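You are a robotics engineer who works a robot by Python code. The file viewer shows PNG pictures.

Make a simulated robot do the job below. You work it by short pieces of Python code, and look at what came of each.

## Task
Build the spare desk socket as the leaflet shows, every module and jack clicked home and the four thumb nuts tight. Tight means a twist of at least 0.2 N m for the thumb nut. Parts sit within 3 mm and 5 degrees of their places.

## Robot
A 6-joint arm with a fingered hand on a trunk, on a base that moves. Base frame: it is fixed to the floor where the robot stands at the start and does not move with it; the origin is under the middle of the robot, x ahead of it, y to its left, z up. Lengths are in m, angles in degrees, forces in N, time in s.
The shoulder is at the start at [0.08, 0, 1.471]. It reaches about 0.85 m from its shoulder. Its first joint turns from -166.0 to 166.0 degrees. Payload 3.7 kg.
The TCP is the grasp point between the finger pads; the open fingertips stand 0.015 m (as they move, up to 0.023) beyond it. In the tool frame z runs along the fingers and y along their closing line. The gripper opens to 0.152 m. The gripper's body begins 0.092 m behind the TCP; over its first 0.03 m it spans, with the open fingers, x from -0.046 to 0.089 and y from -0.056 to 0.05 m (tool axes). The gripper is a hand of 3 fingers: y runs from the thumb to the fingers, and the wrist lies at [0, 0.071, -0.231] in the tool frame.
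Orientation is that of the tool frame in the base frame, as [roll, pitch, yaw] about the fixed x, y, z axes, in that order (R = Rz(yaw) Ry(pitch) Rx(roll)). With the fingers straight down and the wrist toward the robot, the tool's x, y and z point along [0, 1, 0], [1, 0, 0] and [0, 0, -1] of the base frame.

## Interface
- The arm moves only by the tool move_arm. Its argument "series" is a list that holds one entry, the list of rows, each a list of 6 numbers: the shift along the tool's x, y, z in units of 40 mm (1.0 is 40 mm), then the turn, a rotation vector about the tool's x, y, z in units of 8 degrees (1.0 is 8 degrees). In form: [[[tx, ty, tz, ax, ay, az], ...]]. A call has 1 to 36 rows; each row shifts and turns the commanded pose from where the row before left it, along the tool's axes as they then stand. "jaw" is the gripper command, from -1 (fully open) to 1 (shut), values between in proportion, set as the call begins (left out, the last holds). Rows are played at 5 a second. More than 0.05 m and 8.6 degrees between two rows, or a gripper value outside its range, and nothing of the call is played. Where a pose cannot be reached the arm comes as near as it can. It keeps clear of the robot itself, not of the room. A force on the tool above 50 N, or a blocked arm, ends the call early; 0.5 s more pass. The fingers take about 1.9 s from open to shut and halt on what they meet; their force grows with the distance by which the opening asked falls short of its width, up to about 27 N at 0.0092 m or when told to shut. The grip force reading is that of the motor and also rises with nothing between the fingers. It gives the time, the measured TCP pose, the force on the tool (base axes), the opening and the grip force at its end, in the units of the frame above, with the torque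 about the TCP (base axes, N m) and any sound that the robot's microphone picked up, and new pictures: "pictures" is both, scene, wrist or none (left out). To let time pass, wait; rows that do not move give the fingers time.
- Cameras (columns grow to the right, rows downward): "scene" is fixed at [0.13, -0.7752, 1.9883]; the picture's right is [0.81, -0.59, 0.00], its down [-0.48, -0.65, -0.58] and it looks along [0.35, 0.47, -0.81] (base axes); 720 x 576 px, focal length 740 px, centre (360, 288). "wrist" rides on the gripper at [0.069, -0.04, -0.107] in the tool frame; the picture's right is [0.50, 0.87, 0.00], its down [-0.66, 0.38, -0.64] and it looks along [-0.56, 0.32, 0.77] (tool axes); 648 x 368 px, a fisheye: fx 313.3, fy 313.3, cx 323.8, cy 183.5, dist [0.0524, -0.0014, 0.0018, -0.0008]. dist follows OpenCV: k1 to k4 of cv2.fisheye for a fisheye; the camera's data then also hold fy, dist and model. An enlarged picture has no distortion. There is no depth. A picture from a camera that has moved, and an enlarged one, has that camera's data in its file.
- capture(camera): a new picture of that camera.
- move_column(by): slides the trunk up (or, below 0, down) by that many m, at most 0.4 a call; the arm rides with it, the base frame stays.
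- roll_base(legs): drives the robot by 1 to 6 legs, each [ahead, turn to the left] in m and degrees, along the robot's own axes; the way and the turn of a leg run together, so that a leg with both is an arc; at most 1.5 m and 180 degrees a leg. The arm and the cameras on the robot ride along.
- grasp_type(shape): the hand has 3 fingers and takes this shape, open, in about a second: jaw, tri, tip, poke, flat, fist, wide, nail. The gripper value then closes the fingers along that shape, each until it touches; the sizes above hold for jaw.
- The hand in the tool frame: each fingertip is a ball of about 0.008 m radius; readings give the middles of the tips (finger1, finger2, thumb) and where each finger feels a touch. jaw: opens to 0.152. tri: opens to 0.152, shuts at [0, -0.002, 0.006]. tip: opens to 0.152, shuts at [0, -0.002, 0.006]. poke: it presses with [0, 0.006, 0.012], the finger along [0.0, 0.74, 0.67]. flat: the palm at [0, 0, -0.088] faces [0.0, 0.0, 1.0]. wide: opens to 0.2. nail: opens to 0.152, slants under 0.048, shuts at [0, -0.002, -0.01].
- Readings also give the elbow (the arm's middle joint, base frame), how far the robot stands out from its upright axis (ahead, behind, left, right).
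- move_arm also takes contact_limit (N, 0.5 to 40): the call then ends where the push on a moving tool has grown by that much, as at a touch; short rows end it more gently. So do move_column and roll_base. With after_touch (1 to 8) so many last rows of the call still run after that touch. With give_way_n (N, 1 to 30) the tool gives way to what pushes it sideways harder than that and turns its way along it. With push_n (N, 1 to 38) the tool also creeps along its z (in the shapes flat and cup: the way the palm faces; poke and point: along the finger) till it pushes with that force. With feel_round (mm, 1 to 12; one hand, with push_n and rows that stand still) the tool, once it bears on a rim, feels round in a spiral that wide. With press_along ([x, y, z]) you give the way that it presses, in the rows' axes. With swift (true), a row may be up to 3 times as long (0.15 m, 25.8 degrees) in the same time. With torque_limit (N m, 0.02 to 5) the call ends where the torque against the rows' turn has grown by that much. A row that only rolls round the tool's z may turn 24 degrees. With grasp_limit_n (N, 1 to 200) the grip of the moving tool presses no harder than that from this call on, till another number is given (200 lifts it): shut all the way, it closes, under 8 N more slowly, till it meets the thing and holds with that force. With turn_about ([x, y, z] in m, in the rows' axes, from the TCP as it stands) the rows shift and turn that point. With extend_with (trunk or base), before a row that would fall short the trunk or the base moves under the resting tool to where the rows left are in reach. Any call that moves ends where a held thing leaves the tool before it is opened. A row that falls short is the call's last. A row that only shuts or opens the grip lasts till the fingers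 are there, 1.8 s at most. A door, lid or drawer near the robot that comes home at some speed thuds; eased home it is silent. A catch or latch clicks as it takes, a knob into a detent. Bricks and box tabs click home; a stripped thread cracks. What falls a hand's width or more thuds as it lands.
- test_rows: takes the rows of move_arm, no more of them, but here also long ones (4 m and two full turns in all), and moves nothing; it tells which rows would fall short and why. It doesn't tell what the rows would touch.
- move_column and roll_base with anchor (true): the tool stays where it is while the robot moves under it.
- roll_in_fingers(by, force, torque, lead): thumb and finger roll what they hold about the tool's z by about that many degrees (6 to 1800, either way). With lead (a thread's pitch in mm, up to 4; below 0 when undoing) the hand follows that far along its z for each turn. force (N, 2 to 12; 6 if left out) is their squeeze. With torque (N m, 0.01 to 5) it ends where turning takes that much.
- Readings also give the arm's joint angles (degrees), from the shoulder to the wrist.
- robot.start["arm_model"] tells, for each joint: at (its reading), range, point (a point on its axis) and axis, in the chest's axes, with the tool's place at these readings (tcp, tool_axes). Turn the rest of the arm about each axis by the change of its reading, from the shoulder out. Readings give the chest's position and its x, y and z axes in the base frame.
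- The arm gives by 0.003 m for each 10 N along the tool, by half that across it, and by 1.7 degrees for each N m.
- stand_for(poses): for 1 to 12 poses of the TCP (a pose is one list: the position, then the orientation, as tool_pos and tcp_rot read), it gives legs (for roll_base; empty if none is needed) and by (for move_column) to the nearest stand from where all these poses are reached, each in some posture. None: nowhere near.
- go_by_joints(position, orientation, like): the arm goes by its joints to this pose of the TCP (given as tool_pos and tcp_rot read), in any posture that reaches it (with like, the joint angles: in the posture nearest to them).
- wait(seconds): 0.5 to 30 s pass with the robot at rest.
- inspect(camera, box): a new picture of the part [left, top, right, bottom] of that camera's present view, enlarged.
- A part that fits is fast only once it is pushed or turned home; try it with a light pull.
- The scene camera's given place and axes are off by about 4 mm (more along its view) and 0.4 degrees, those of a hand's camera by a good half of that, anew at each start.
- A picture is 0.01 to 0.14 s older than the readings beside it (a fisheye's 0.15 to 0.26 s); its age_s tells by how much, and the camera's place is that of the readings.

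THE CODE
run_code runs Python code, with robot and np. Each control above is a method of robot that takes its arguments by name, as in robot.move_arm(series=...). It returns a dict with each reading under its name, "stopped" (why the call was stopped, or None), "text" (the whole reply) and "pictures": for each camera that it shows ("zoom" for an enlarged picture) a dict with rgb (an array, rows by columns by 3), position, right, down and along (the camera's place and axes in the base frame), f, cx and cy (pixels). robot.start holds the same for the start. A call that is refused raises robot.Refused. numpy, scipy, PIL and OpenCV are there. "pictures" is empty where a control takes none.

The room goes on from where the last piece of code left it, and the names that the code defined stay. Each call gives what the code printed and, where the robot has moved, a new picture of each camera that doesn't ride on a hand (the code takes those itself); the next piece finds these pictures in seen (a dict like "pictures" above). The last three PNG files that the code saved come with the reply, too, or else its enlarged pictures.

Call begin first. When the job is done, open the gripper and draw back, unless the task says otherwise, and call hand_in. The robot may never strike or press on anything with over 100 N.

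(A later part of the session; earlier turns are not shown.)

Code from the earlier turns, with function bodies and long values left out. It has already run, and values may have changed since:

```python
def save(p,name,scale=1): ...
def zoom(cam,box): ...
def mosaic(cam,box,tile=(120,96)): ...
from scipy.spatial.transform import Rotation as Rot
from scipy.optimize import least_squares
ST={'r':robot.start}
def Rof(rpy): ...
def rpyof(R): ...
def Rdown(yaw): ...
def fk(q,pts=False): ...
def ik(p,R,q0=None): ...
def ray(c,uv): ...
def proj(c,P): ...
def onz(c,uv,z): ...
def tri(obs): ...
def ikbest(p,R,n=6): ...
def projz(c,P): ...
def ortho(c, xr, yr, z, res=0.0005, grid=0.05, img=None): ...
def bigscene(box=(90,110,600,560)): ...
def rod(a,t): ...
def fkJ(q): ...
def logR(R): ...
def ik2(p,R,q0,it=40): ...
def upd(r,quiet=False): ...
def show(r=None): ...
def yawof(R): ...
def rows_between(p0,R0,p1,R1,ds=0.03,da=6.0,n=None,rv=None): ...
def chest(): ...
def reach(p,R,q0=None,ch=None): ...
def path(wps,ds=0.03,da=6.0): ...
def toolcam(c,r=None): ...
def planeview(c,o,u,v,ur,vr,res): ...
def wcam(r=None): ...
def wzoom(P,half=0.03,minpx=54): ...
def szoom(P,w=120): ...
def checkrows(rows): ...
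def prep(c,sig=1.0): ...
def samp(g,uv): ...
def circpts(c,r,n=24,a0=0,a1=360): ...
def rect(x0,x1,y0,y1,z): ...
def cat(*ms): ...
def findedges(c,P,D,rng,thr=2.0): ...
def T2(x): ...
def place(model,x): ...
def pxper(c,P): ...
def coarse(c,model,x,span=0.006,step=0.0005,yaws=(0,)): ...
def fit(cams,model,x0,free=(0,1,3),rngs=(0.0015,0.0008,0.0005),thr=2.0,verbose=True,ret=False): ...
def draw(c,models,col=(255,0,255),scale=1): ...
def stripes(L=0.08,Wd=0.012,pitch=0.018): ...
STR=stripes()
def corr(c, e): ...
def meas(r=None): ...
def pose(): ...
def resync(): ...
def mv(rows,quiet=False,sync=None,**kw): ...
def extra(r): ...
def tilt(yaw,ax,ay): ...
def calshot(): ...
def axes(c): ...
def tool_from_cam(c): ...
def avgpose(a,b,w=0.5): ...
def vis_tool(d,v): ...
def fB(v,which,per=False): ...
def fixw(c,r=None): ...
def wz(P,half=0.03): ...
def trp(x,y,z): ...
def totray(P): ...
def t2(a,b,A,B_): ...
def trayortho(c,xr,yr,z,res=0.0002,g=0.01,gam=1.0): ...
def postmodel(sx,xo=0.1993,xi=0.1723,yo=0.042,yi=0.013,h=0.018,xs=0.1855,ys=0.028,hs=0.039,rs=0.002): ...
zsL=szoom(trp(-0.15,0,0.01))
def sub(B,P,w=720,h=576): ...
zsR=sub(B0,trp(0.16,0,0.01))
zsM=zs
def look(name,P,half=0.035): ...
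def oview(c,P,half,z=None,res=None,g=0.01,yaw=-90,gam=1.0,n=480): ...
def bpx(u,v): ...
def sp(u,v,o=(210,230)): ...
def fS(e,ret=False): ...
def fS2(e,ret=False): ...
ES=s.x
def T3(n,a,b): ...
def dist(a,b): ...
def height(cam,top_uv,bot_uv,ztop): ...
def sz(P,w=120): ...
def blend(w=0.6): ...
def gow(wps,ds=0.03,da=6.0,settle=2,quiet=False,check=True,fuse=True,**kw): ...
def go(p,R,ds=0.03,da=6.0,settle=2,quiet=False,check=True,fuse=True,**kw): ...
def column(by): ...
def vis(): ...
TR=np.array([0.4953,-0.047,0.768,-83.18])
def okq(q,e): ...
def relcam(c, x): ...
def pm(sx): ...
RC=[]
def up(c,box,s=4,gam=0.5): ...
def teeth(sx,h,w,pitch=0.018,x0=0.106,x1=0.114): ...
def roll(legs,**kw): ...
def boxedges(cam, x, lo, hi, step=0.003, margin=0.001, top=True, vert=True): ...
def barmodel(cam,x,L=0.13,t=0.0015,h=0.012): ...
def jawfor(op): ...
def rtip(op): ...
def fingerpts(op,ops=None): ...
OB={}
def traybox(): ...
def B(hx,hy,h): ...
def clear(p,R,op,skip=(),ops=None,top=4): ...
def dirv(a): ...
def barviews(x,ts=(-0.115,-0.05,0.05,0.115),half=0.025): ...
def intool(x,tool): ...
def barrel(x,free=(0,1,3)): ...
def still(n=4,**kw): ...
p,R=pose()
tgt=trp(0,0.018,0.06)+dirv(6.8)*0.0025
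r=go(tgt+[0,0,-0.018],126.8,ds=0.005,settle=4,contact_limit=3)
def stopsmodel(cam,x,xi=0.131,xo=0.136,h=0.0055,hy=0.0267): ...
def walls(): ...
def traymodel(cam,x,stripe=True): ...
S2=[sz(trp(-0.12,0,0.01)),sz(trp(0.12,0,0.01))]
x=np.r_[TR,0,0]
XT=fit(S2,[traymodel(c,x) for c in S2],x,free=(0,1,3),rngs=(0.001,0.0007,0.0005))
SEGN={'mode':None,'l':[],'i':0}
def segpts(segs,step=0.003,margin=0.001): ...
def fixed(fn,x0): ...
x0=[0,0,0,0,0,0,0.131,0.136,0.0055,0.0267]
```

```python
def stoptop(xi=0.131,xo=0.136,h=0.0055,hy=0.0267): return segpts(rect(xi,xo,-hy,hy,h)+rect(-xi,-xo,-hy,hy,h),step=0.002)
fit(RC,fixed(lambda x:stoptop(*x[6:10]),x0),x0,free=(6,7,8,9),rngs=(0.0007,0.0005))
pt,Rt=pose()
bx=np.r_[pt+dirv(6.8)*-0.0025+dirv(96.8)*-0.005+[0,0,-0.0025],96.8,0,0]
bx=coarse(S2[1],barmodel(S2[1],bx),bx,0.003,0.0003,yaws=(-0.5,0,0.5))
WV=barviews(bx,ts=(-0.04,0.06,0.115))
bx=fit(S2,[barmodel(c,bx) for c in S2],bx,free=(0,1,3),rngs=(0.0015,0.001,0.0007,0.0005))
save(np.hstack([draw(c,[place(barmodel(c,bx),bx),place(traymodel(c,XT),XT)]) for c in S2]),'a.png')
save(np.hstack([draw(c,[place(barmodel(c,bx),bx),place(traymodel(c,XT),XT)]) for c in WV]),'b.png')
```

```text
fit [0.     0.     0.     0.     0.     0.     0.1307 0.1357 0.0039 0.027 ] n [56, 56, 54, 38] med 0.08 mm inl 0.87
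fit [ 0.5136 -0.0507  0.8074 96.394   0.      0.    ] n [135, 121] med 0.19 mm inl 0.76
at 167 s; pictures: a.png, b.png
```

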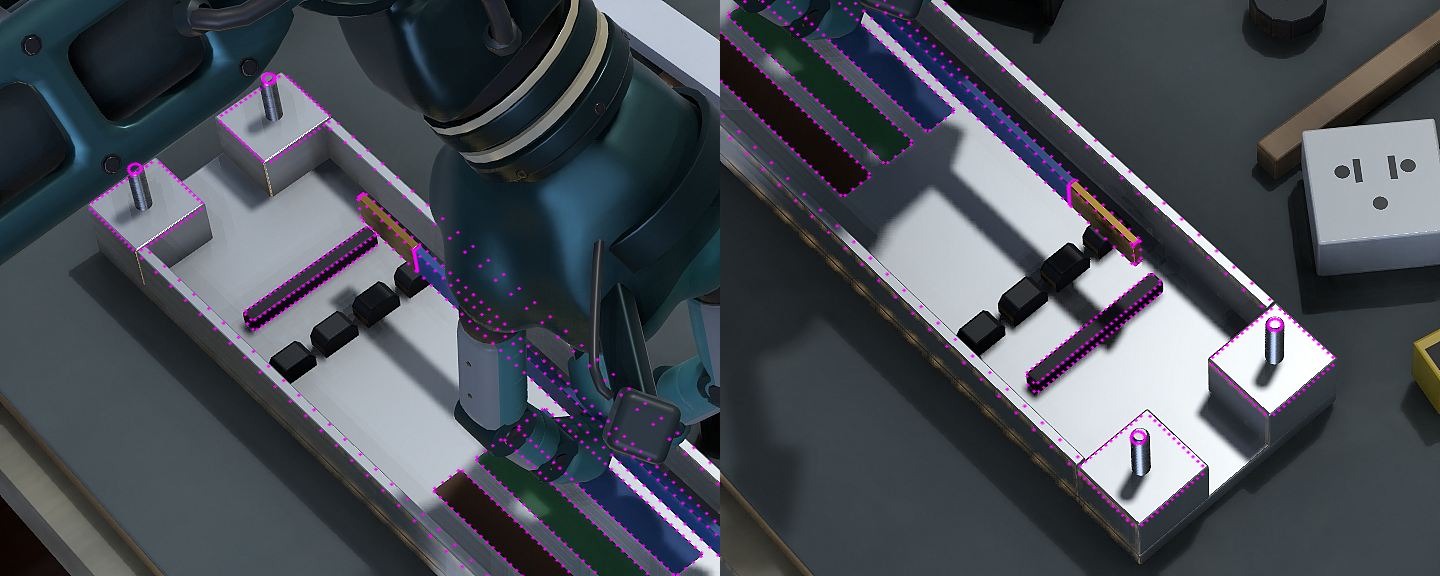

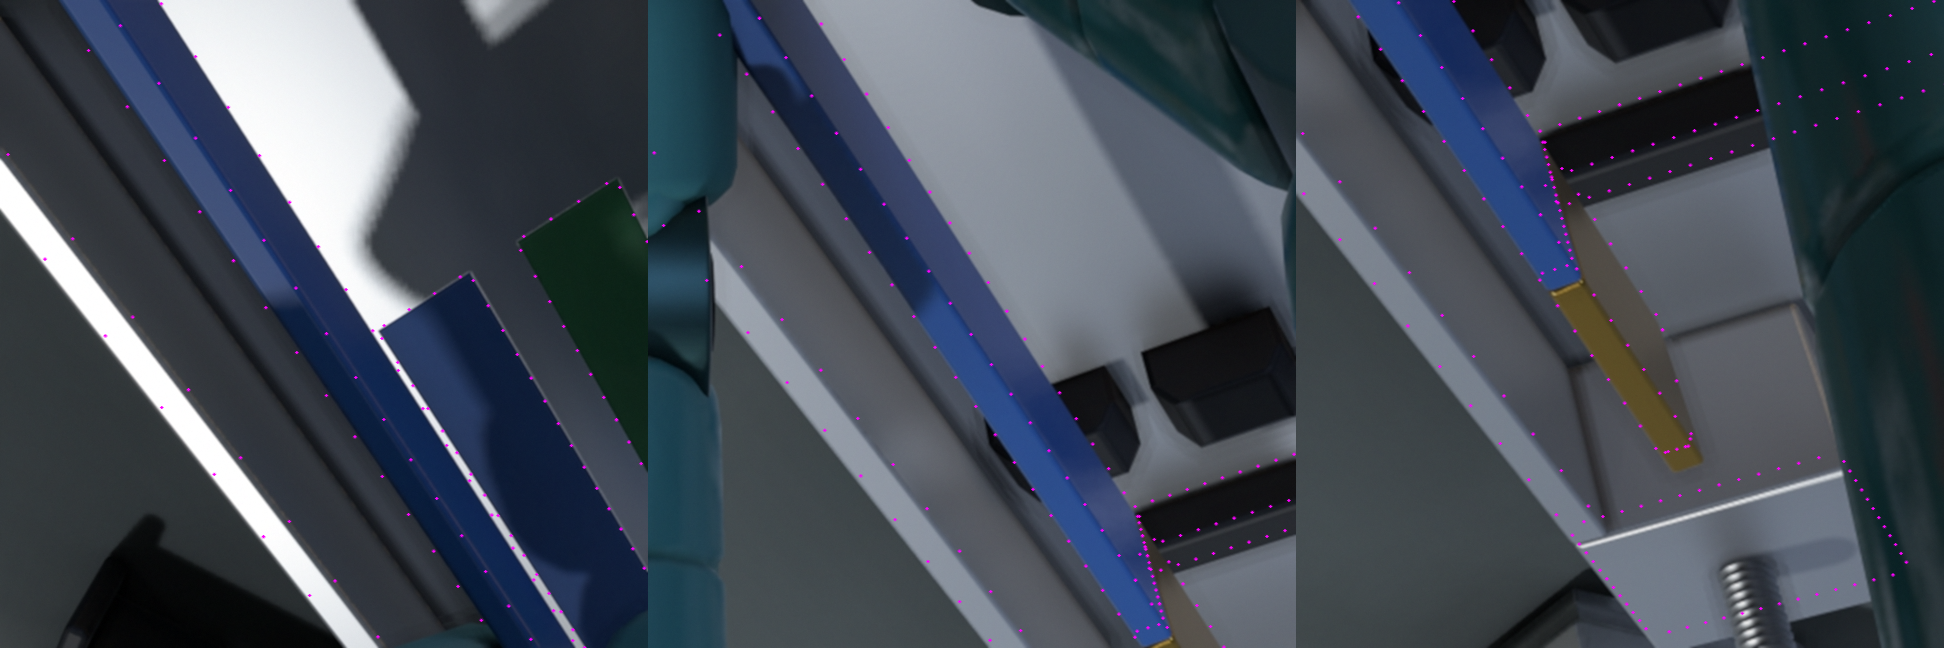

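```python
def stopsmodel(cam,x,xi=0.1308,xo=0.1358,h=0.004,hy=0.027):
    return cat(*[boxedges(cam,x,(min(s*xi,s*xo),-hy,0),(max(s*xi,s*xo),hy,h),step=0.002,vert=False) for s in (-1,1)])
def fit(cams,model,x0,free=(0,1,3),rngs=(0.0015,0.0008,0.0005),thr=2.0,verbose=True,ret=False,prior=None,wts=None):
    x=np.array(x0,float);x00=x.copy();free=list(free);scl=np.array([1e-3,1e-3,1e-3,1,1,1]+[1e-3]*10)[free]
    mods=model if isinstance(model,list) else [model]*len(cams)
    wts=wts or [1]*len(cams)
    pw=np.zeros(len(free)) if prior is None else 0.3/np.array(prior,float)
    def pl(m,xx): return place(m(xx) if callable(m) else m,xx[:6])
    for rg in rngs:
        obs=[]
        for c,m in zip(cams,mods):
            P,D=pl(m,x);k=c['f']/np.maximum(0.03,(P-c['position'])@c['along'])
            uv=proj(c,P);H,Wd=c['rgb'].shape[:2];ins=(uv[:,0]>0)&(uv[:,0]<Wd)&(uv[:,1]>0)&(uv[:,1]<H)
            km=np.median(k[ins]) if ins.any() else 1000
            obs.append(findedges(c,P,D,float(np.clip(rg*km,2.0,40)),thr)+(k,))
        fs=max(0.1,rg*250)
        def res(v):
            xx=x.copy();xx[free]+=v*scl
            return [(((proj(c,pl(m,xx)[0])-e)*n).sum(1)/k*1000)[ok] for c,m,(ok,e,n,k) in zip(cams,mods,obs)],(xx-x00)[free]/scl
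        def f(v):
            rs,d=res(v)
            return np.concatenate([w_*fs*np.sign(r)*np.sqrt(np.log1p((r/fs)**2)) for r,w_ in zip(rs,wts)]+[v*0.02,d*pw])
        s=least_squares(f,np.zeros(len(free)),max_nfev=30)
        allr=np.concatenate(res(s.x)[0]);x[free]+=s.x*scl
    if verbose: print('fit',x,'n',[int(o[0].sum()) for o in obs],'med %.2f mm inl %.2f'%(np.median(np.abs(allr)),np.mean(np.abs(allr)<0.3)))
    return (x,obs) if ret else x
def xform(c,xfrom,xto):
    p,R=T2(xfrom);p2,R2=T2(xto);M=R2@R.T;d=dict(c);d['position']=p2+M@(c['position']-p)
    for k in ('right','down','along'): d[k]=M@c[k]
    if 'tool' in c: d['tool']=(p2+M@(c['tool'][0]-p),M@c['tool'][1])
    return d
def align(W,modelfn,XT,verbose=True):
    x=fit(W,[modelfn(c,XT) for c in W],XT,free=(0,1,2,3,4,5),rngs=(0.002,0.0012,0.0007,0.0005),prior=(1,1,1,.2,.2,.2),verbose=verbose)
    return [xform(c,x,XT) for c in W]
XT=fit(S2,[traymodel(c,XT) for c in S2],XT,free=(0,1,3),rngs=(0.001,0.0007,0.0005))
WV.append(wz(trp(0.03,-0.005,0),0.035))
WA=align(WV,traymodel,XT)
allc=S2+WA[:3]
bx=fit(allc,[barmodel(c,bx) for c in allc],bx,free=(0,1,2,3,4,5),rngs=(0.002,0.0015,0.001,0.0007,0.0005),prior=(3,3,3,2,5,1))
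def rel(x,X):
    p,R=T2(x);P,RR=T2(X);return RR.T@(p-P),RR.T@R
def barreport(bx):
    p,R=rel(bx,XT)
    print('top ends',np.round((p+R@[0.13,0,0])*1000,1),np.round((p+R@[-0.13,0,0])*1000,1),'bottom at combs',np.round((p+R@[0.11,0,-.012])*1000,1),np.round((p+R@[-0.11,0,-.012])*1000,1))
barreport(bx)
save(np.hstack([draw(c,[place(barmodel(c,bx),bx),place(traymodel(c,XT),XT)]) for c in WA[:3]]),'b.png')
```

```text
fit [  0.4945  -0.0472   0.768  -83.1139   0.       0.    ] n [368, 367] med 0.17 mm inl 0.62
fit [  0.4943  -0.0478   0.7694 -83.0999  -0.048    0.2825] n [61, 40, 82, 121] med 0.11 mm inl 0.84
fit [ 0.5134 -0.0513  0.8073 96.4972 -1.5977 -0.2998] n [136, 120, 44, 80, 72] med 0.08 mm inl 0.82
top ends [-123.7   19.2   39.9] [136.3  17.4  38.6] bottom at combs [-103.8   19.4   27.8] [116.2  17.9  26.7]
at 167 s; pictures: b.png
```

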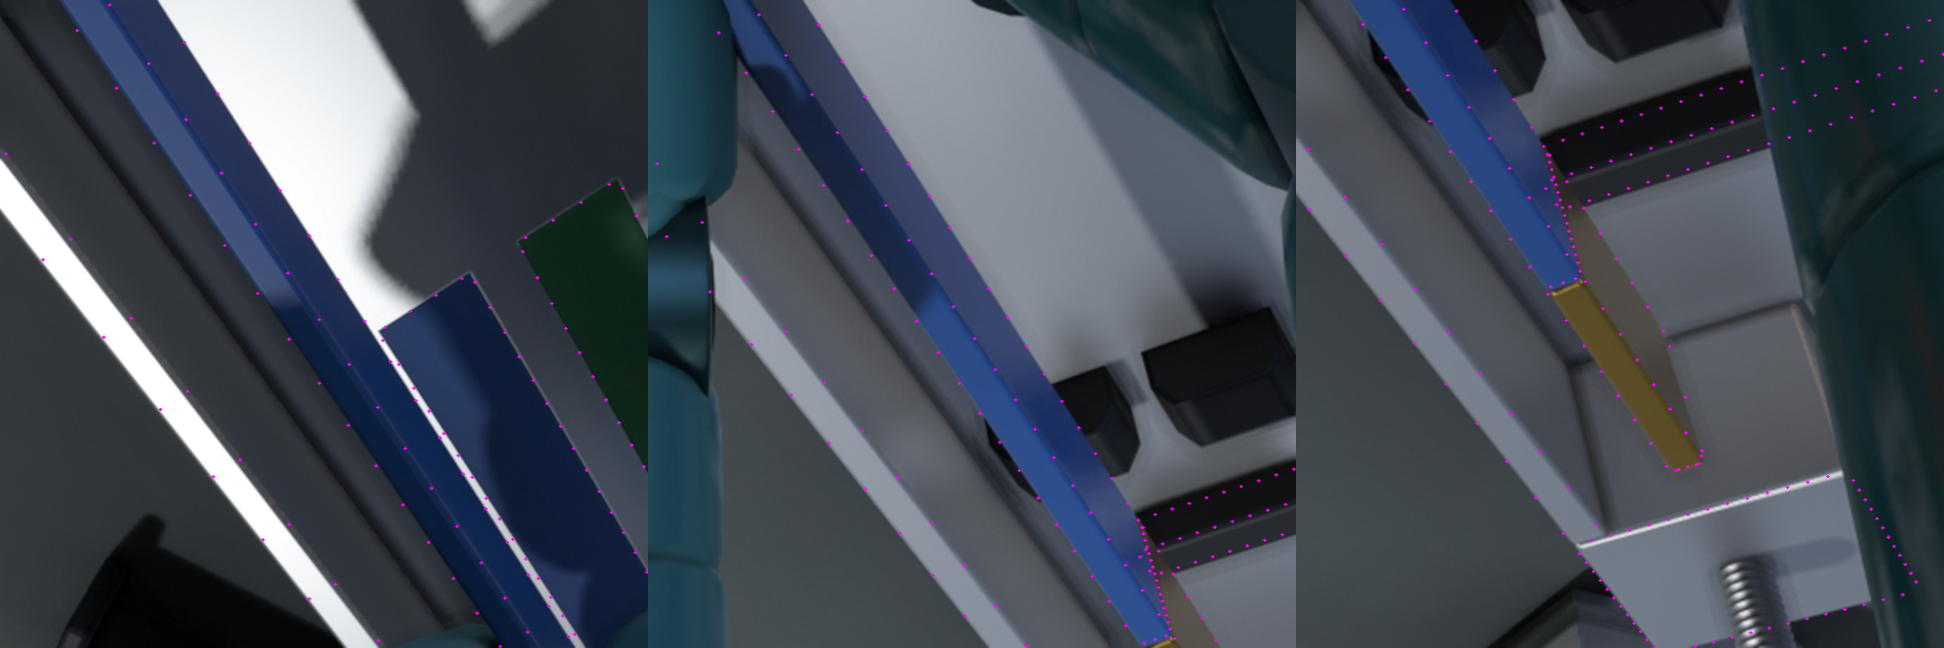

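```python
def fullm(cam,d,sxs=(-1,1),step=0.002):
    # d: xo,xi,yo,yi,h,xs,ys,hs,zf,sxi,sxo,sh,shy,wi
    xo,xi,yo,yi,h,xs,ys,hs,zf,sxi,sxo,sh,shy,wi=d;cp=cam;segs=[];ms=[]
    for sx in sxs:
        for sy in (-1,1):
            segs+=rect(sx*xi,sx*xo,sy*yi,sy*yo,h)
            ms.append(circpts((sx*xs,sy*ys,hs),0.0021,12))
            if sx*cp[0]<0.165: segs.append(((sx*xi,sy*yi,zf),(sx*xi,sy*0.036,zf)))
            if sy*cp[1]<0.005: segs.append(((sx*xi,sy*yi,zf),(sx*xo,sy*yi,zf)))
        segs+=rect(sx*sxi,sx*sxo,-shy,shy,sh)
        if sx*cp[0]<0.12: segs.append(((sx*sxi,-shy,zf),(sx*sxi,shy,zf)))
        if sx*cp[0]>0.145: segs.append(((sx*sxo,-shy,zf),(sx*sxo,shy,zf)))
    ms.append(segpts(segs,step,0.0015))
    ms.append(segpts([((-.17,y,h),(.17,y,h)) for y in (-yo,-wi,wi,yo)],step=0.006))
    return cat(*ms)
D0=np.array([.1993,.1718,.042,.013,.018,.1855,.0283,.0392,-0.001,.1308,.1358,.0045,.027,.0385])
S1=[corr(zsL,ES),corr(zsR,ES),corr(zsM,ES)]
X1=np.array([0.4851,-0.0465,0.768,-85.64,0,0])
groups=[([RC[0]],np.zeros(6)),([RC[1]],np.zeros(6)),([RC[2]],np.zeros(6)),([RC[3]],np.zeros(6)),(WA,XT),(S2,XT),(S1,X1)]
GC=[[relcam(c,X) for c in cs] for cs,X in groups]
def gm(c,d): return cat(fullm(c['position'],d),STR)
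FX=[[fixed(lambda d,c=c:gm(c,d),D0) for c in g_] for g_ in GC]
v=np.r_[D0*1000,np.zeros(6*len(GC))]
for rg in (0.0012,0.0007,0.0005):
    obs=[]
    for gi,g_ in enumerate(GC):
        xx=v[14+6*gi:20+6*gi]*[1e-3,1e-3,1e-3,1,1,1]
        for c,fx in zip(g_,FX[gi]):
            P,D=place(fx(v[:14]/1000),xx);k=c['f']/np.maximum(0.03,(P-c['position'])@c['along'])
            obs.append((gi,c,fx)+findedges(c,P,D,max(2,rg*np.median(k)),2.5)+(k,))
    def f(v):
        out=[]
        for gi,c,fx,ok,e,n,k in obs:
            P,_=place(fx(v[:14]/1000),v[14+6*gi:20+6*gi]*[1e-3,1e-3,1e-3,1,1,1])
            r=(((proj(c,P)-e)*n).sum(1)/k*1000)[ok];out.append(0.15*np.sign(r)*np.sqrt(np.log1p((r/0.15)**2)))
        return np.concatenate(out+[(v[14:].reshape(-1,6)/[1,1,1,.15,.15,.15]*0.3).ravel(),(v[:14]-D0*1000)*0.05])
    v=least_squares(f,v,max_nfev=6).x
    print(np.round(v[:14],2))
print(v[14:].reshape(-1,6))
```

```text
[199.13 171.85  41.6   12.93  19.81 185.46  27.99  40.92  -0.05 131.07 136.37   5.72  26.6   38.44]
[199.05 171.78  41.57  12.87  19.87 185.4   27.95  40.96  -0.04 131.04 136.32   5.79  26.54  38.41]
[199.03 171.75  41.57  12.84  19.9  185.4   27.94  40.97  -0.02 131.03 136.31   5.82  26.53  38.39]
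[[ 0.9866 -1.3131 -0.0589 -0.122  -0.03    0.1352]
 [ 0.7819 -0.1358 -0.6109 -0.0178 -0.007   0.0478]
 [ 0.2249 -1.1607 -0.002   0.0801 -0.133  -0.0726]
 [ 1.0222  1.0592 -0.4993 -0.3957 -0.0079 -0.1745]
 [-0.1108  0.1186 -0.9624 -0.0535 -0.0195 -0.3073]
 [ 0.0704  0.3749 -1.0803  0.176  -0.0243  0.0569]
 [ 0.3177  0.0203 -0.9773 -0.0168 -0.0005  0.0383]]
at 167 s; pictures: none, as the robot has not moved
```

```python
DT=v[:14]/1000;DT[8]=0
def traymodel(cam,x,stripe=True):
    p,R=T2(x[:6]);m=fullm(R.T@(cam['position']-p),DT)
    return cat(m,STR) if stripe else m
def traybox():
    b=[((-.1995,-.042,-.007),(.1995,.042,0))]
    for s in (-1,1):
        b.append(((-.2,min(s*.0383,s*.042),0),(.2,max(s*.0383,s*.042),.020)))
        for sx in (-1,1):
            b.append(((min(sx*.1715,sx*.1995),min(s*.0127,s*.042),0),(max(sx*.1715,sx*.1995),max(s*.0127,s*.042),.020)))
            b.append(((sx*.1855-.003,s*.028-.003,0),(sx*.1855+.003,s*.028+.003,.041)))
    return b
XT[2]=0.767
XT=fit(S2,[traymodel(c,XT) for c in S2],XT,free=(0,1,3),rngs=(0.0012,0.0007,0.0005))
TR=XT[:4].copy();OB['tray']=(TR,traybox());MAT=0.7605
def heldbar(bx,ts=(-0.04,0.06,0.115),trayfit=True,pic=True):
    global XT,TR,S2,WA
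    S2=[sz(trp(-0.12,0,0.01)),sz(trp(0.12,0,0.01))]
    if trayfit:
        XT=fit(S2,[traymodel(c,XT) for c in S2],XT,free=(0,1,3),rngs=(0.001,0.0007,0.0005));TR=XT[:4].copy();OB['tray']=(TR,traybox())
    W=barviews(bx,ts=ts);n=len(W)
    p,R=pose();W.append(wz(np.r_[(p+R@[0.03,-0.015,0])[:2],0.767],0.04))
    WA=align(W,traymodel,XT)
    allc=S2+WA[:n]
    bx=fit(allc,[barmodel(c,bx) for c in allc],bx,free=(0,1,2,3,4,5),rngs=(0.0015,0.001,0.0007,0.0005),prior=(3,3,3,2,5,1))
    barreport(bx)
    if pic:
        save(np.hstack([draw(c,[place(barmodel(c,bx),bx),place(traymodel(c,XT),XT)]) for c in S2]),'a.png')
        save(np.hstack([draw(c,[place(barmodel(c,bx),bx),place(traymodel(c,XT),XT)]) for c in WA]),'b.png',0.7)
    return bx
bx=heldbar(bx)
def xpose(p,R):
    yaw=np.degrees(np.arctan2(R[1,0],R[0,0]));rv=np.degrees(logR(Rot.from_euler('z',-yaw,degrees=True).as_matrix()@R))
    return np.r_[p,yaw+rv[2],rv[0],rv[1]]
def moveheld(x,xt,tiltfix=(1,1),**kw):
    # move the tool so that held object at pose x goes to pose xt
    xt=np.array(xt,float).copy();xt[4]=x[4]+(xt[4]-x[4])*tiltfix[0];xt[5]=x[5]+(xt[5]-x[5])*tiltfix[1]
    p,R=T2(x);p2,R2=T2(xt);M=R2@R.T;pt,Rt=pose()
    kw.setdefault('settle',4);kw.setdefault('ds',0.004);kw.setdefault('da',1.5)
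    r=go(p2+M@(pt-p),M@Rt,fuse=False,**kw)
    return xt
def intray(x,y,z,dyaw=0): return np.r_[trp(x,y,z),TR[3]+dyaw,0,0]
bx=moveheld(bx,intray(0,0.018,0.025,180),tiltfix=(0,1),contact_limit=2.5)
bx=heldbar(bx)
```

```text
fit [  0.4948  -0.0473   0.767  -82.9555   0.       0.    ] n [462, 477] med 0.07 mm inl 0.92
fit [  0.4948  -0.0473   0.767  -82.954    0.       0.    ] n [464, 475] med 0.07 mm inl 0.91
fit [  0.4944  -0.0477   0.7685 -83.1687  -0.0027  -0.082 ] n [66, 49, 111, 136] med 0.06 mm inl 0.97
fit [ 0.5138 -0.0505  0.8062 96.632  -1.5613 -0.6794] n [130, 116, 45, 82, 72] med 0.07 mm inl 0.84
top ends [-124.4   19.3   40.8] [135.5  17.5  37.7] bottom at combs [-104.6   19.5   28.5] [115.4  17.9  25.9]
t=169.0 p=[ 0.5134 -0.0387  0.7966] yaw=126.90 tilt=[-0.16 -0.62] F=[ 0.6 -0.4 -0.9] T=[-0.02  0.01  0.01] op=0.0021 gf=7.2  mean force: [0.18, 0.11, -0.55] | touch: [[0.0056, 0.0027, 0.0058], [-0.0012, 0.0034, 0.0063], [0.0011, -0.0033, 0.0063]]
   dp [-1.7  0.2  1. ] dr [ 0.01  0.2  -0.24]
fit [  0.4948  -0.0473   0.767  -82.9536   0.       0.    ] n [430, 463] med 0.07 mm inl 0.90
fit [  0.4937  -0.0472   0.7688 -83.1061  -0.0292  -0.0777] n [59, 20, 77, 131] med 0.06 mm inl 0.91
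fit [ 0.5127 -0.0452  0.7927 97.3873 -1.4273  0.3523] n [99, 89, 2, 48, 68] med 0.18 mm inl 0.70
top ends [-129.9   17.3   24.9] [130.1  18.8  26.5] bottom at combs [-109.8   17.7   13.1] [110.2  19.   14.4]
at 169 s; pictures: scene, a.png, b.png
```

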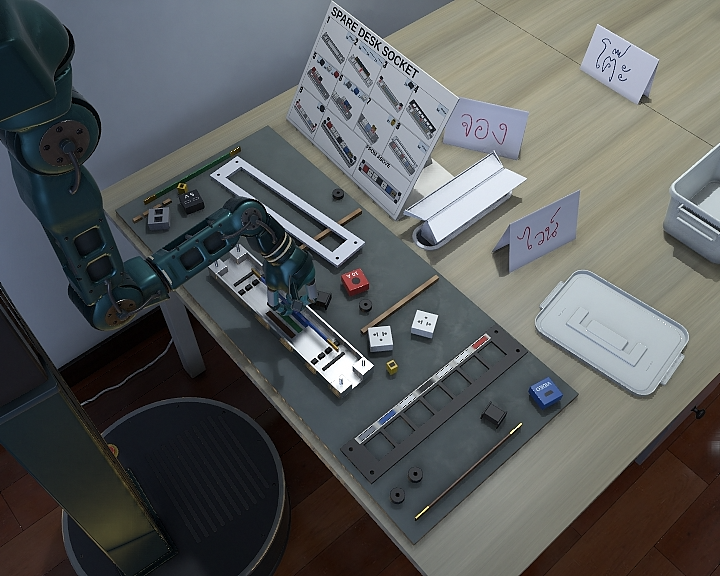

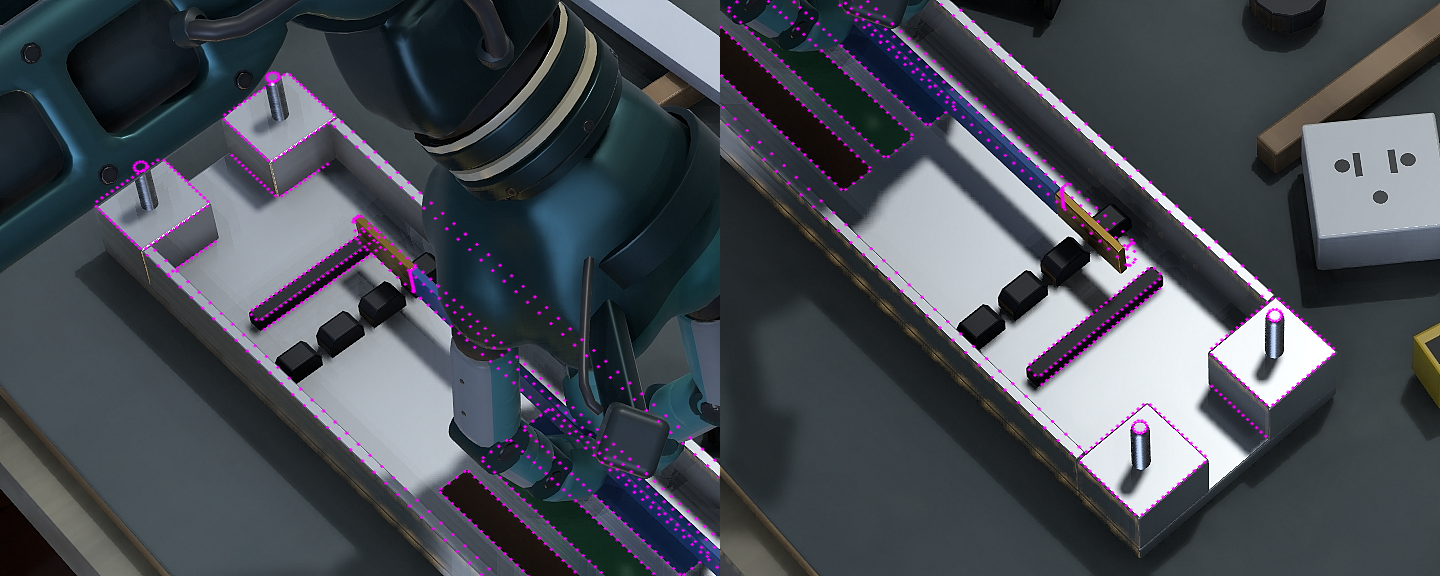

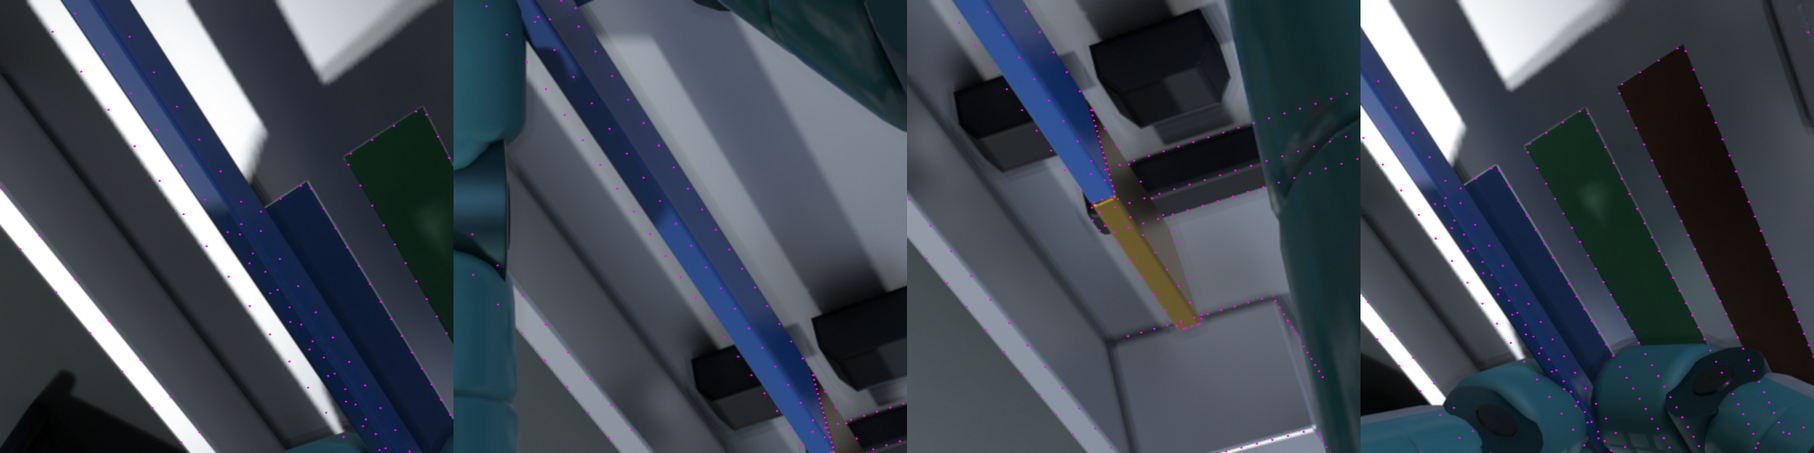

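```python
WAo=align(WV,traymodel,XT)
HELD={}
def sethold(x,tool):
    p,R=T2(x);HELD['p']=tool[1].T@(p-tool[0]);HELD['R']=tool[1].T@R
def predheld(tool): return xpose(tool[0]+tool[1]@HELD['p'],tool[1]@HELD['R'])
sethold([0.5138,-0.0505,0.8062,96.632,-1.5613,-0.6794],WAo[0]['tool']);print(HELD)
def heldbar(ts=(-0.04,0.06,0.115),trayfit=True,pic=True,reuse=False):
    global XT,TR,S2,WA,NW
    if not reuse:
        S2=[sz(trp(-0.12,0,0.01)),sz(trp(0.12,0,0.01))]
        if trayfit:
            XT=fit(S2,[traymodel(c,XT) for c in S2],XT,free=(0,1,3),rngs=(0.001,0.0007,0.0005));TR=XT[:4].copy();OB['tray']=(TR,traybox())
        W=barviews(predheld(meas()),ts=ts);NW=len(W)
        p,R=pose();W.append(wz(np.r_[(p+R@[0.03,-0.015,0])[:2],0.767],0.04))
        WA=align(W,traymodel,XT)
    allc=S2+WA[:NW];bx=predheld(WA[0]['tool'])
    bx=fit(allc,[barmodel(c,bx) for c in allc],bx,free=(0,1,2,3,4,5),rngs=(0.0012,0.001,0.0007,0.0005),prior=(1.5,1.5,1.5,1,3,0.5))
    barreport(bx);sethold(bx,WA[0]['tool']);print('in hand',HELD['p']*1000)
    if pic:
        save(np.hstack([draw(c,[place(barmodel(c,bx),bx)]) for c in S2]),'a.png')
        save(np.hstack([draw(c,[place(barmodel(c,bx),bx),place(traymodel(c,XT),XT)]) for c in WA]),'b.png',0.7)
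    return bx
NW=3;bx=heldbar(reuse=True)
```

```text
fit [  0.4944  -0.0477   0.7684 -83.1576   0.0023  -0.047 ] n [65, 46, 109, 124] med 0.05 mm inl 0.99
{'p': array([ 0.0063, -0.0034,  0.0021]), 'R': array([[-0.5054,  0.8624,  0.0295],
       [ 0.8628,  0.5055,  0.007 ],
       [-0.0089,  0.029 , -0.9995]])}
fit [ 0.5114 -0.0453  0.792  96.6354 -1.3902  0.1024] n [134, 123, 38, 78, 72] med 0.06 mm inl 0.86
top ends [-130.    17.7   24.7] [130.   15.8  25.2] bottom at combs [-110.    17.8   12.8] [110.   16.2  13.2]
in hand [ 6.2567 -3.3382  2.0615]
at 169 s; pictures: a.png, b.png
```

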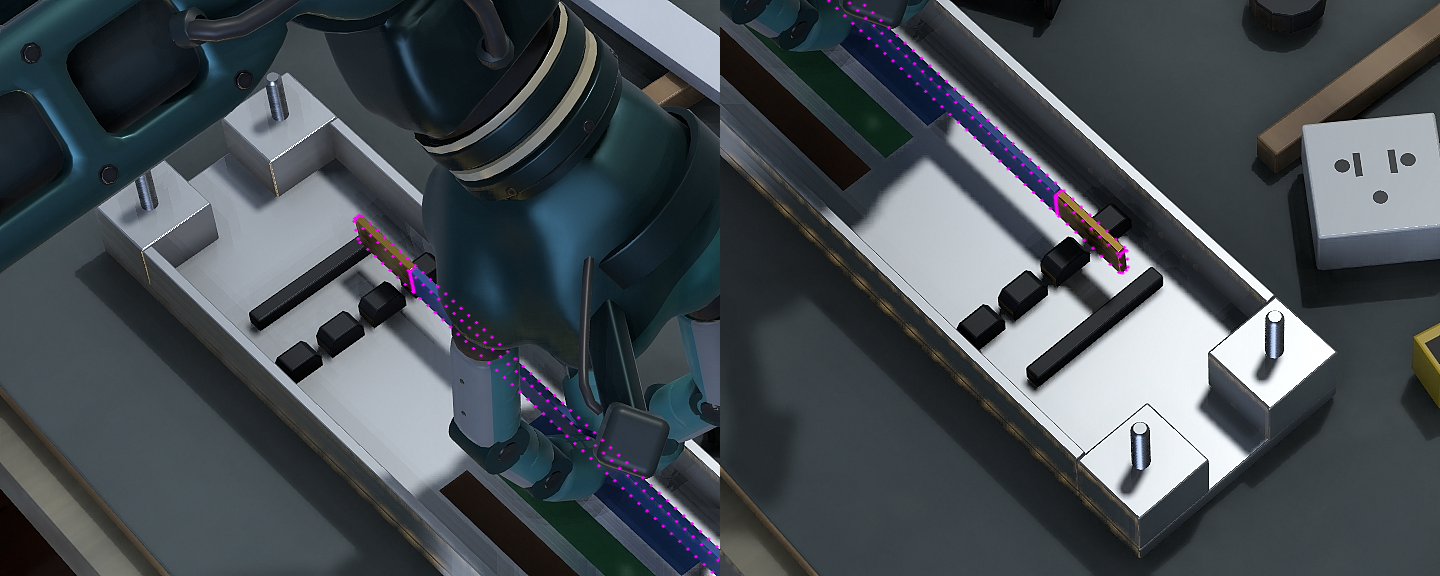

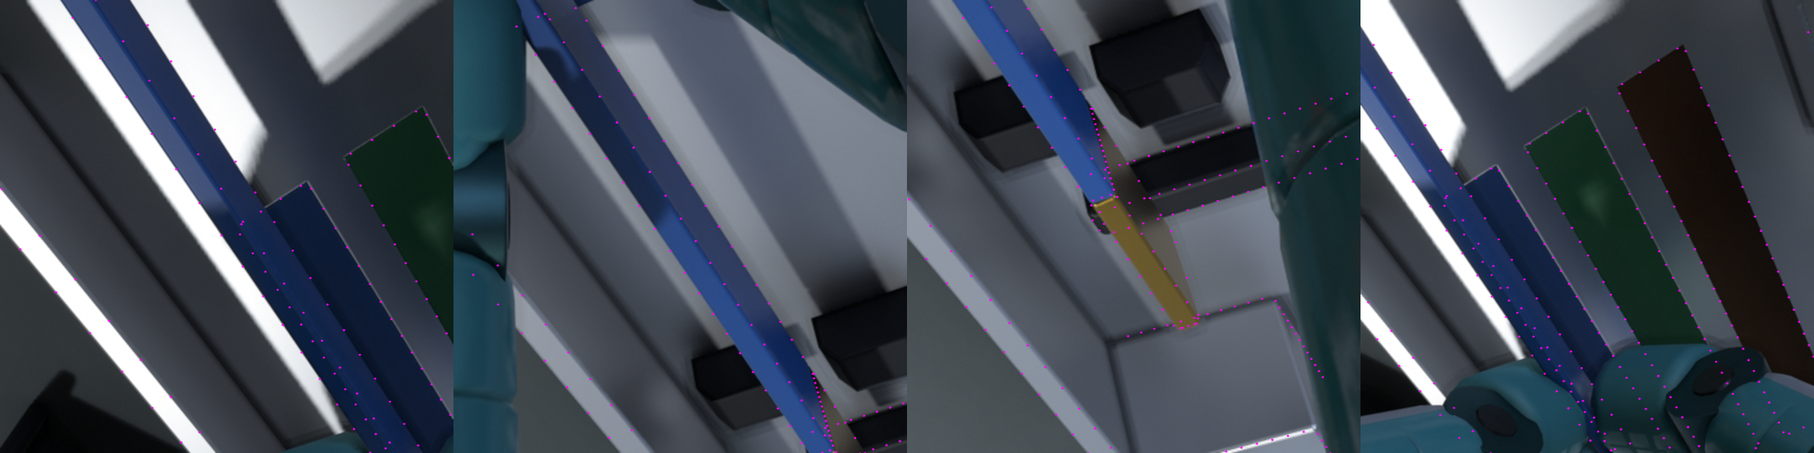

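```python
bx=moveheld(bx,intray(0,0.0178,0.0205,180),tiltfix=(0,1),contact_limit=2.5)
bx=heldbar();print(clear(*WA[0]['tool'],0,ops=(0.0076,0.0,0.0)))
```

```text
t=170.4 p=[ 0.5157 -0.0384  0.7908] yaw=127.30 tilt=[-0.23 -0.68] F=[-0.3  0.  -1. ] T=[-0.01  0.    0.03] op=0.0021 gf=7.3  mean force: [-0.09, 0.14, -0.7] | touch: [[0.0051, 0.0027, 0.0066], [-0.0021, 0.0043, 0.006], [0.0018, -0.0026, 0.0062]]
   dp [-0.5  0.4 -0.4] dr [-0.16  0.27 -0.26]
fit [  0.4949  -0.0473   0.767  -82.9523   0.       0.    ] n [420, 462] med 0.07 mm inl 0.90
fit [  0.4942  -0.0474   0.7686 -83.1515   0.0665  -0.1861] n [58, 26, 76, 128] med 0.04 mm inl 0.98
fit [ 0.5131 -0.0447  0.7875 97.1147 -1.1504  0.1147] n [139, 125, 42, 83, 72] med 0.07 mm inl 0.87
top ends [-130.3   18.3   20.2] [129.7  18.6  20.7] bottom at combs [-110.3   18.6    8.3] [109.7  18.8   8.7]
in hand [ 6.2351 -3.2972  1.7485]
[(1.1, 'tray', 'th'), (106.7, 'w1', 'th'), (170.9, 'jack1', 'th'), (240.9, 'carrier', 'th')]
at 170 s; pictures: scene, a.png, b.png
```

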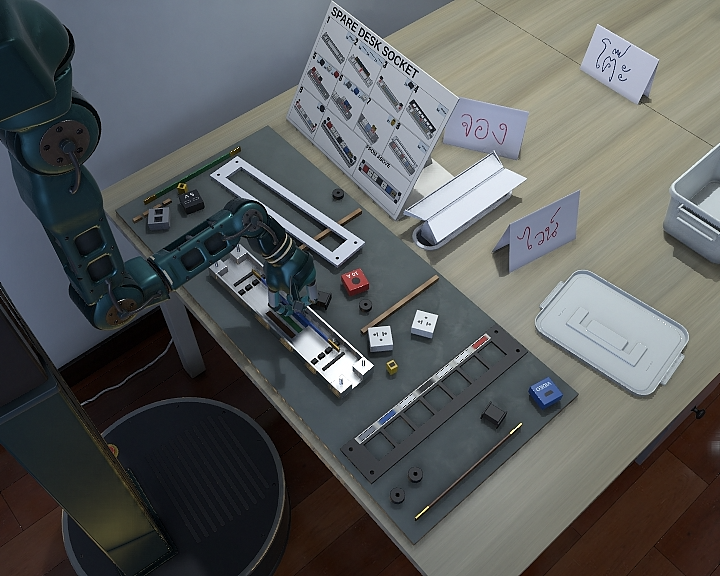

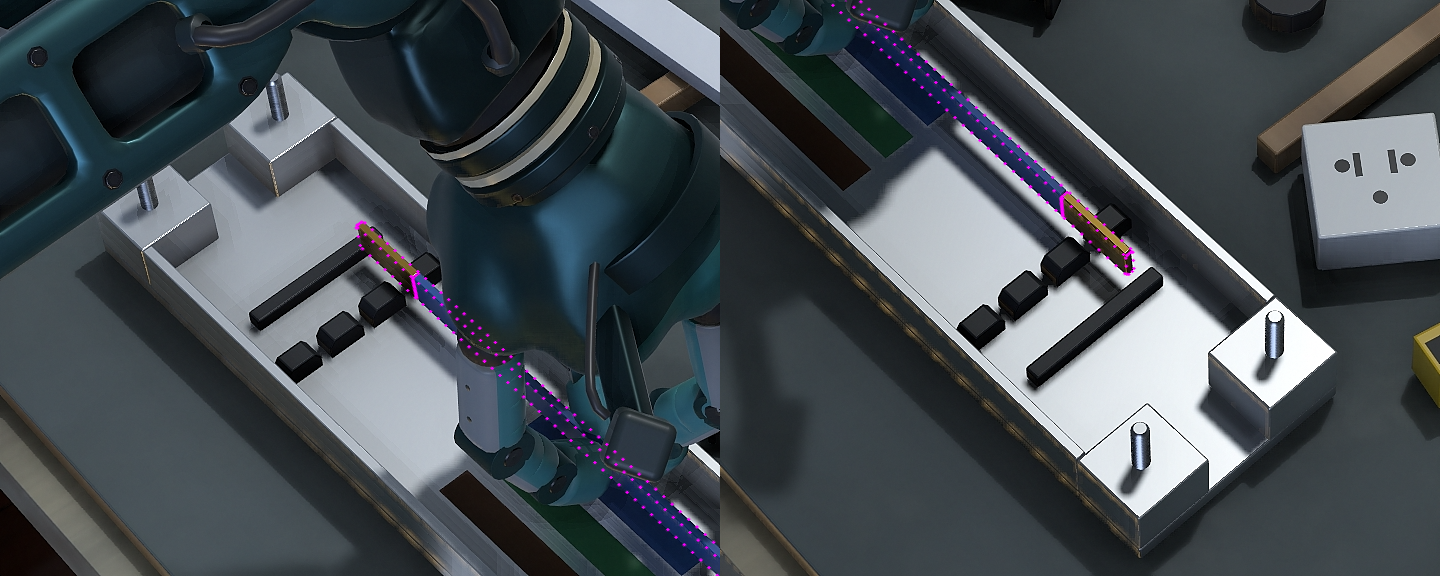

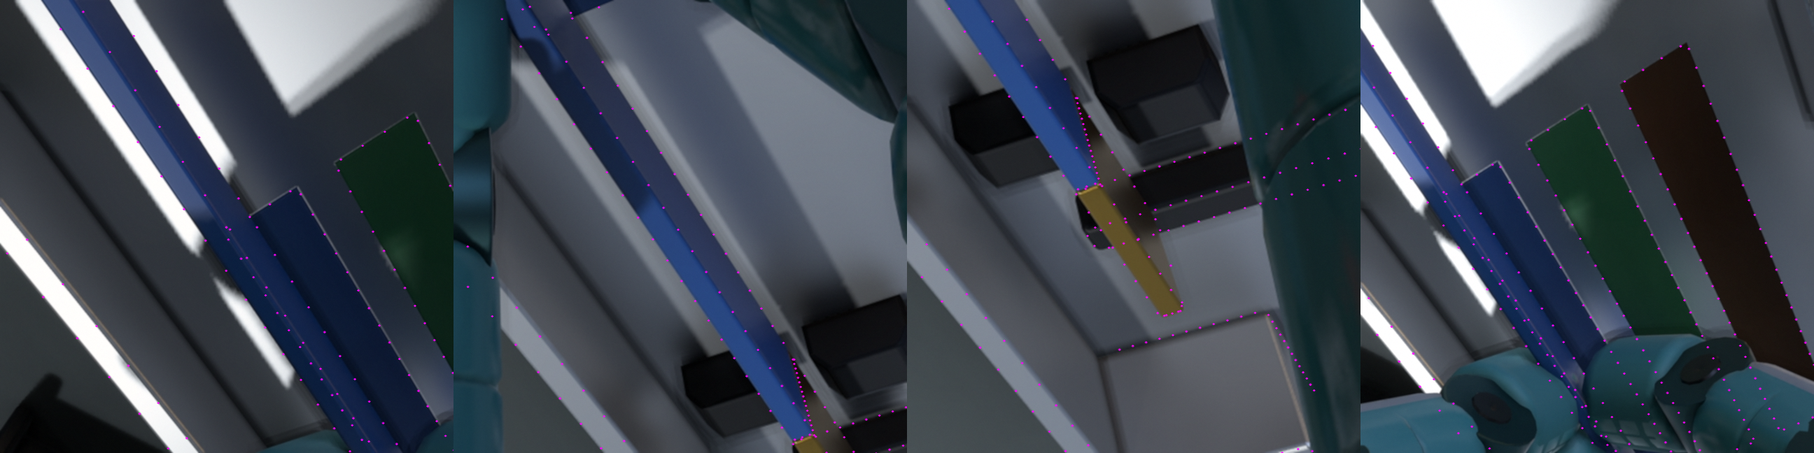

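```python
bx=moveheld(bx,intray(0,0.0178,0.016,180),tiltfix=(0,0),contact_limit=2.5,ds=0.0012)
bx=heldbar();print(ST['r']['fingertips'])
```

```text
t=171.5 p=[ 0.5145 -0.0397  0.7891] yaw=127.30 tilt=[-0.23 -0.68] F=[-1.3 -0.5 -0.7] T=[-0.02  0.04  0.02] op=0.0021 gf=6.5 STOP:stopped in row 3: the force on the tool changed by as much as was asked; the commanded pose now lies on the row's line, as far along as the tool got touch: [[0.0053, 0.003, 0.0055], [-0.0032, 0.0037, 0.0059], [0.0021, -0.003, 0.0057]] | stopped in row 3: the force on the tool changed by as much as was asked; the commanded pose now lies on the row's line, as far along as the tool got
   (resync) dp [-1.1 -0.5  2.4]
fit [  0.4948  -0.0473   0.767  -82.9507   0.       0.    ] n [412, 462] med 0.08 mm inl 0.88
fit [  0.4935  -0.048    0.7683 -83.1719  -0.0472  -0.1332] n [59, 20, 72, 138] med 0.05 mm inl 0.93
fit [ 0.5132 -0.0453  0.7865 97.1953 -1.1785  0.0324] n [140, 124, 44, 85, 71] med 0.07 mm inl 0.86
top ends [-129.8   18.1   19.4] [130.2  18.8  19.5] bottom at combs [-109.8   18.4    7.4] [110.2  19.    7.5]
in hand [ 6.1    -3.2736  2.0983]
[[0.0102, 0.0063, 0.0051], [-0.007, 0.0034, 0.005], [-0.0002, -0.0083, 0.0063]]
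at 172 s; pictures: scene, a.png, b.png
```

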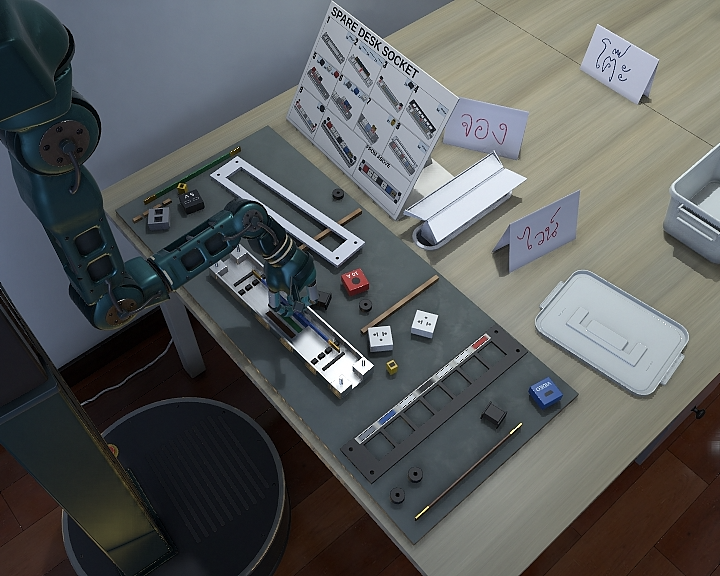

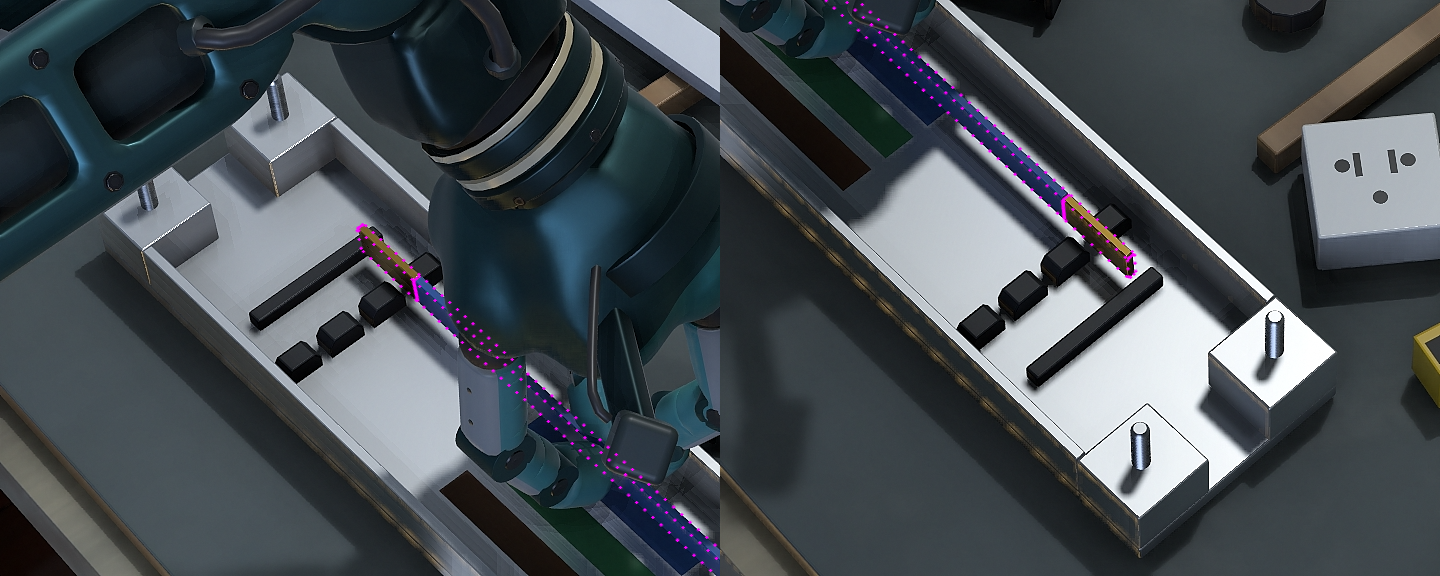

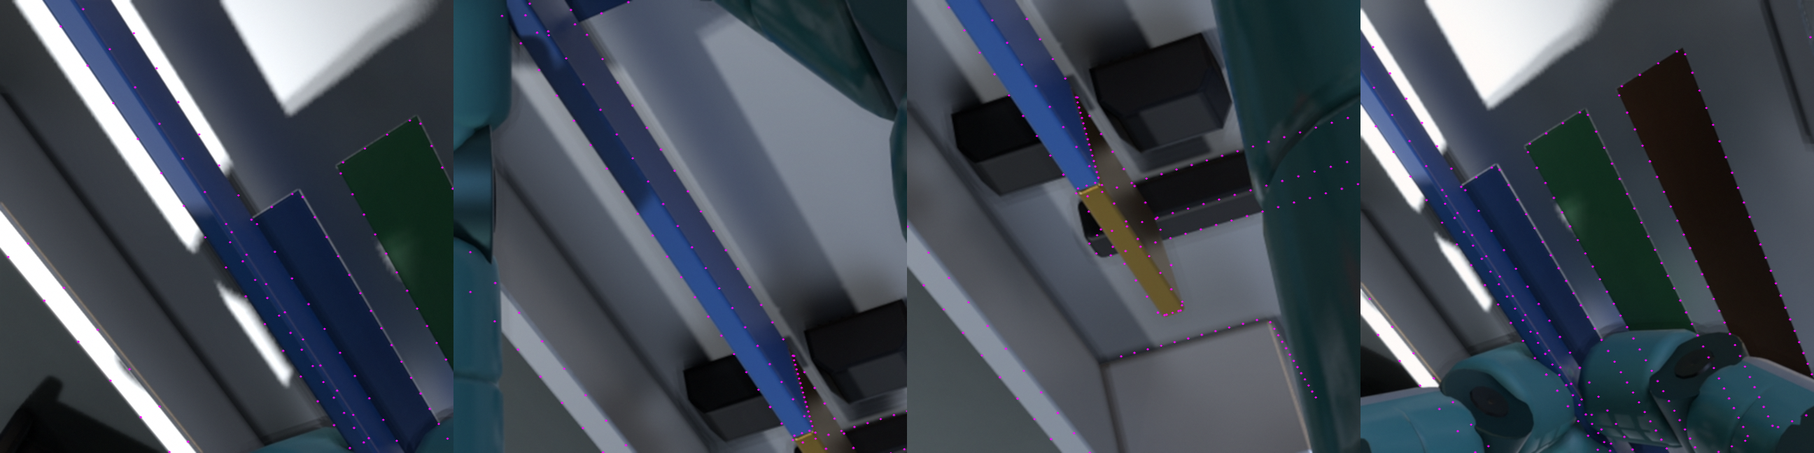

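```python
r=upd(robot.wait(seconds=1.5))
bx=moveheld(bx,intray(0,0.0175,0.0165,180),tiltfix=(0,0),contact_limit=3.5,ds=0.001)
r=upd(robot.wait(seconds=1))
bx=heldbar()
```

```text
t=173.0 p=[ 0.5146 -0.0397  0.7892] yaw=127.30 tilt=[-0.23 -0.68] F=[-0.1  0.7 -0.8] T=[-0.01 -0.01  0.05] op=0.0021 gf=7.3  mean force: [-0.59, 0.04, -0.31] | touch: [[0.0048, 0.0031, 0.0059], [-0.0043, 0.0037, 0.0047], [0.0027, -0.0035, 0.0059]]
t=174.8 p=[ 0.5139 -0.0382  0.7875] yaw=127.30 tilt=[-0.23 -0.68] F=[-1.  -0.1 -0.7] T=[-0.04 -0.03 -0.01] op=0.0021 gf=7.1  mean force: [-0.48, 0.06, -0.15] | touch: [[0.0052, 0.0025, 0.0054], [-0.0044, 0.0041, 0.0051], [0.0014, -0.0032, 0.0059]]
   dp [0.3 1.4 1.4] dr [ 0.   -0.    0.15]
t=175.8 p=[ 0.5139 -0.0382  0.7875] yaw=127.30 tilt=[-0.23 -0.68] F=[ 0.5 -1.1  0.5] T=[0.01 0.03 0.01] op=0.0021 gf=6.9  mean force: [-0.72, 0.08, -0.29] | touch: [[0.0048, 0.0026, 0.0059], [-0.0027, 0.0033, 0.0049], [0.002, -0.0029, 0.0055]]
fit [  0.4949  -0.0473   0.767  -82.9514   0.       0.    ] n [409, 450] med 0.08 mm inl 0.89
fit [  0.4941  -0.0477   0.7679 -83.1354   0.0192  -0.1487] n [50, 18, 70, 119] med 0.04 mm inl 0.95
fit [ 0.5121 -0.0446  0.7847 97.1919 -1.1698  0.0119] n [133, 127, 42, 82, 70] med 0.08 mm inl 0.84
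top ends [-130.6   17.1   17.7] [129.4  17.7  17.8] bottom at combs [-110.6   17.4    5.7] [109.4  17.9   5.8]
in hand [ 6.0505 -3.1763  2.1013]
at 176 s; pictures: scene, a.png, b.png
```

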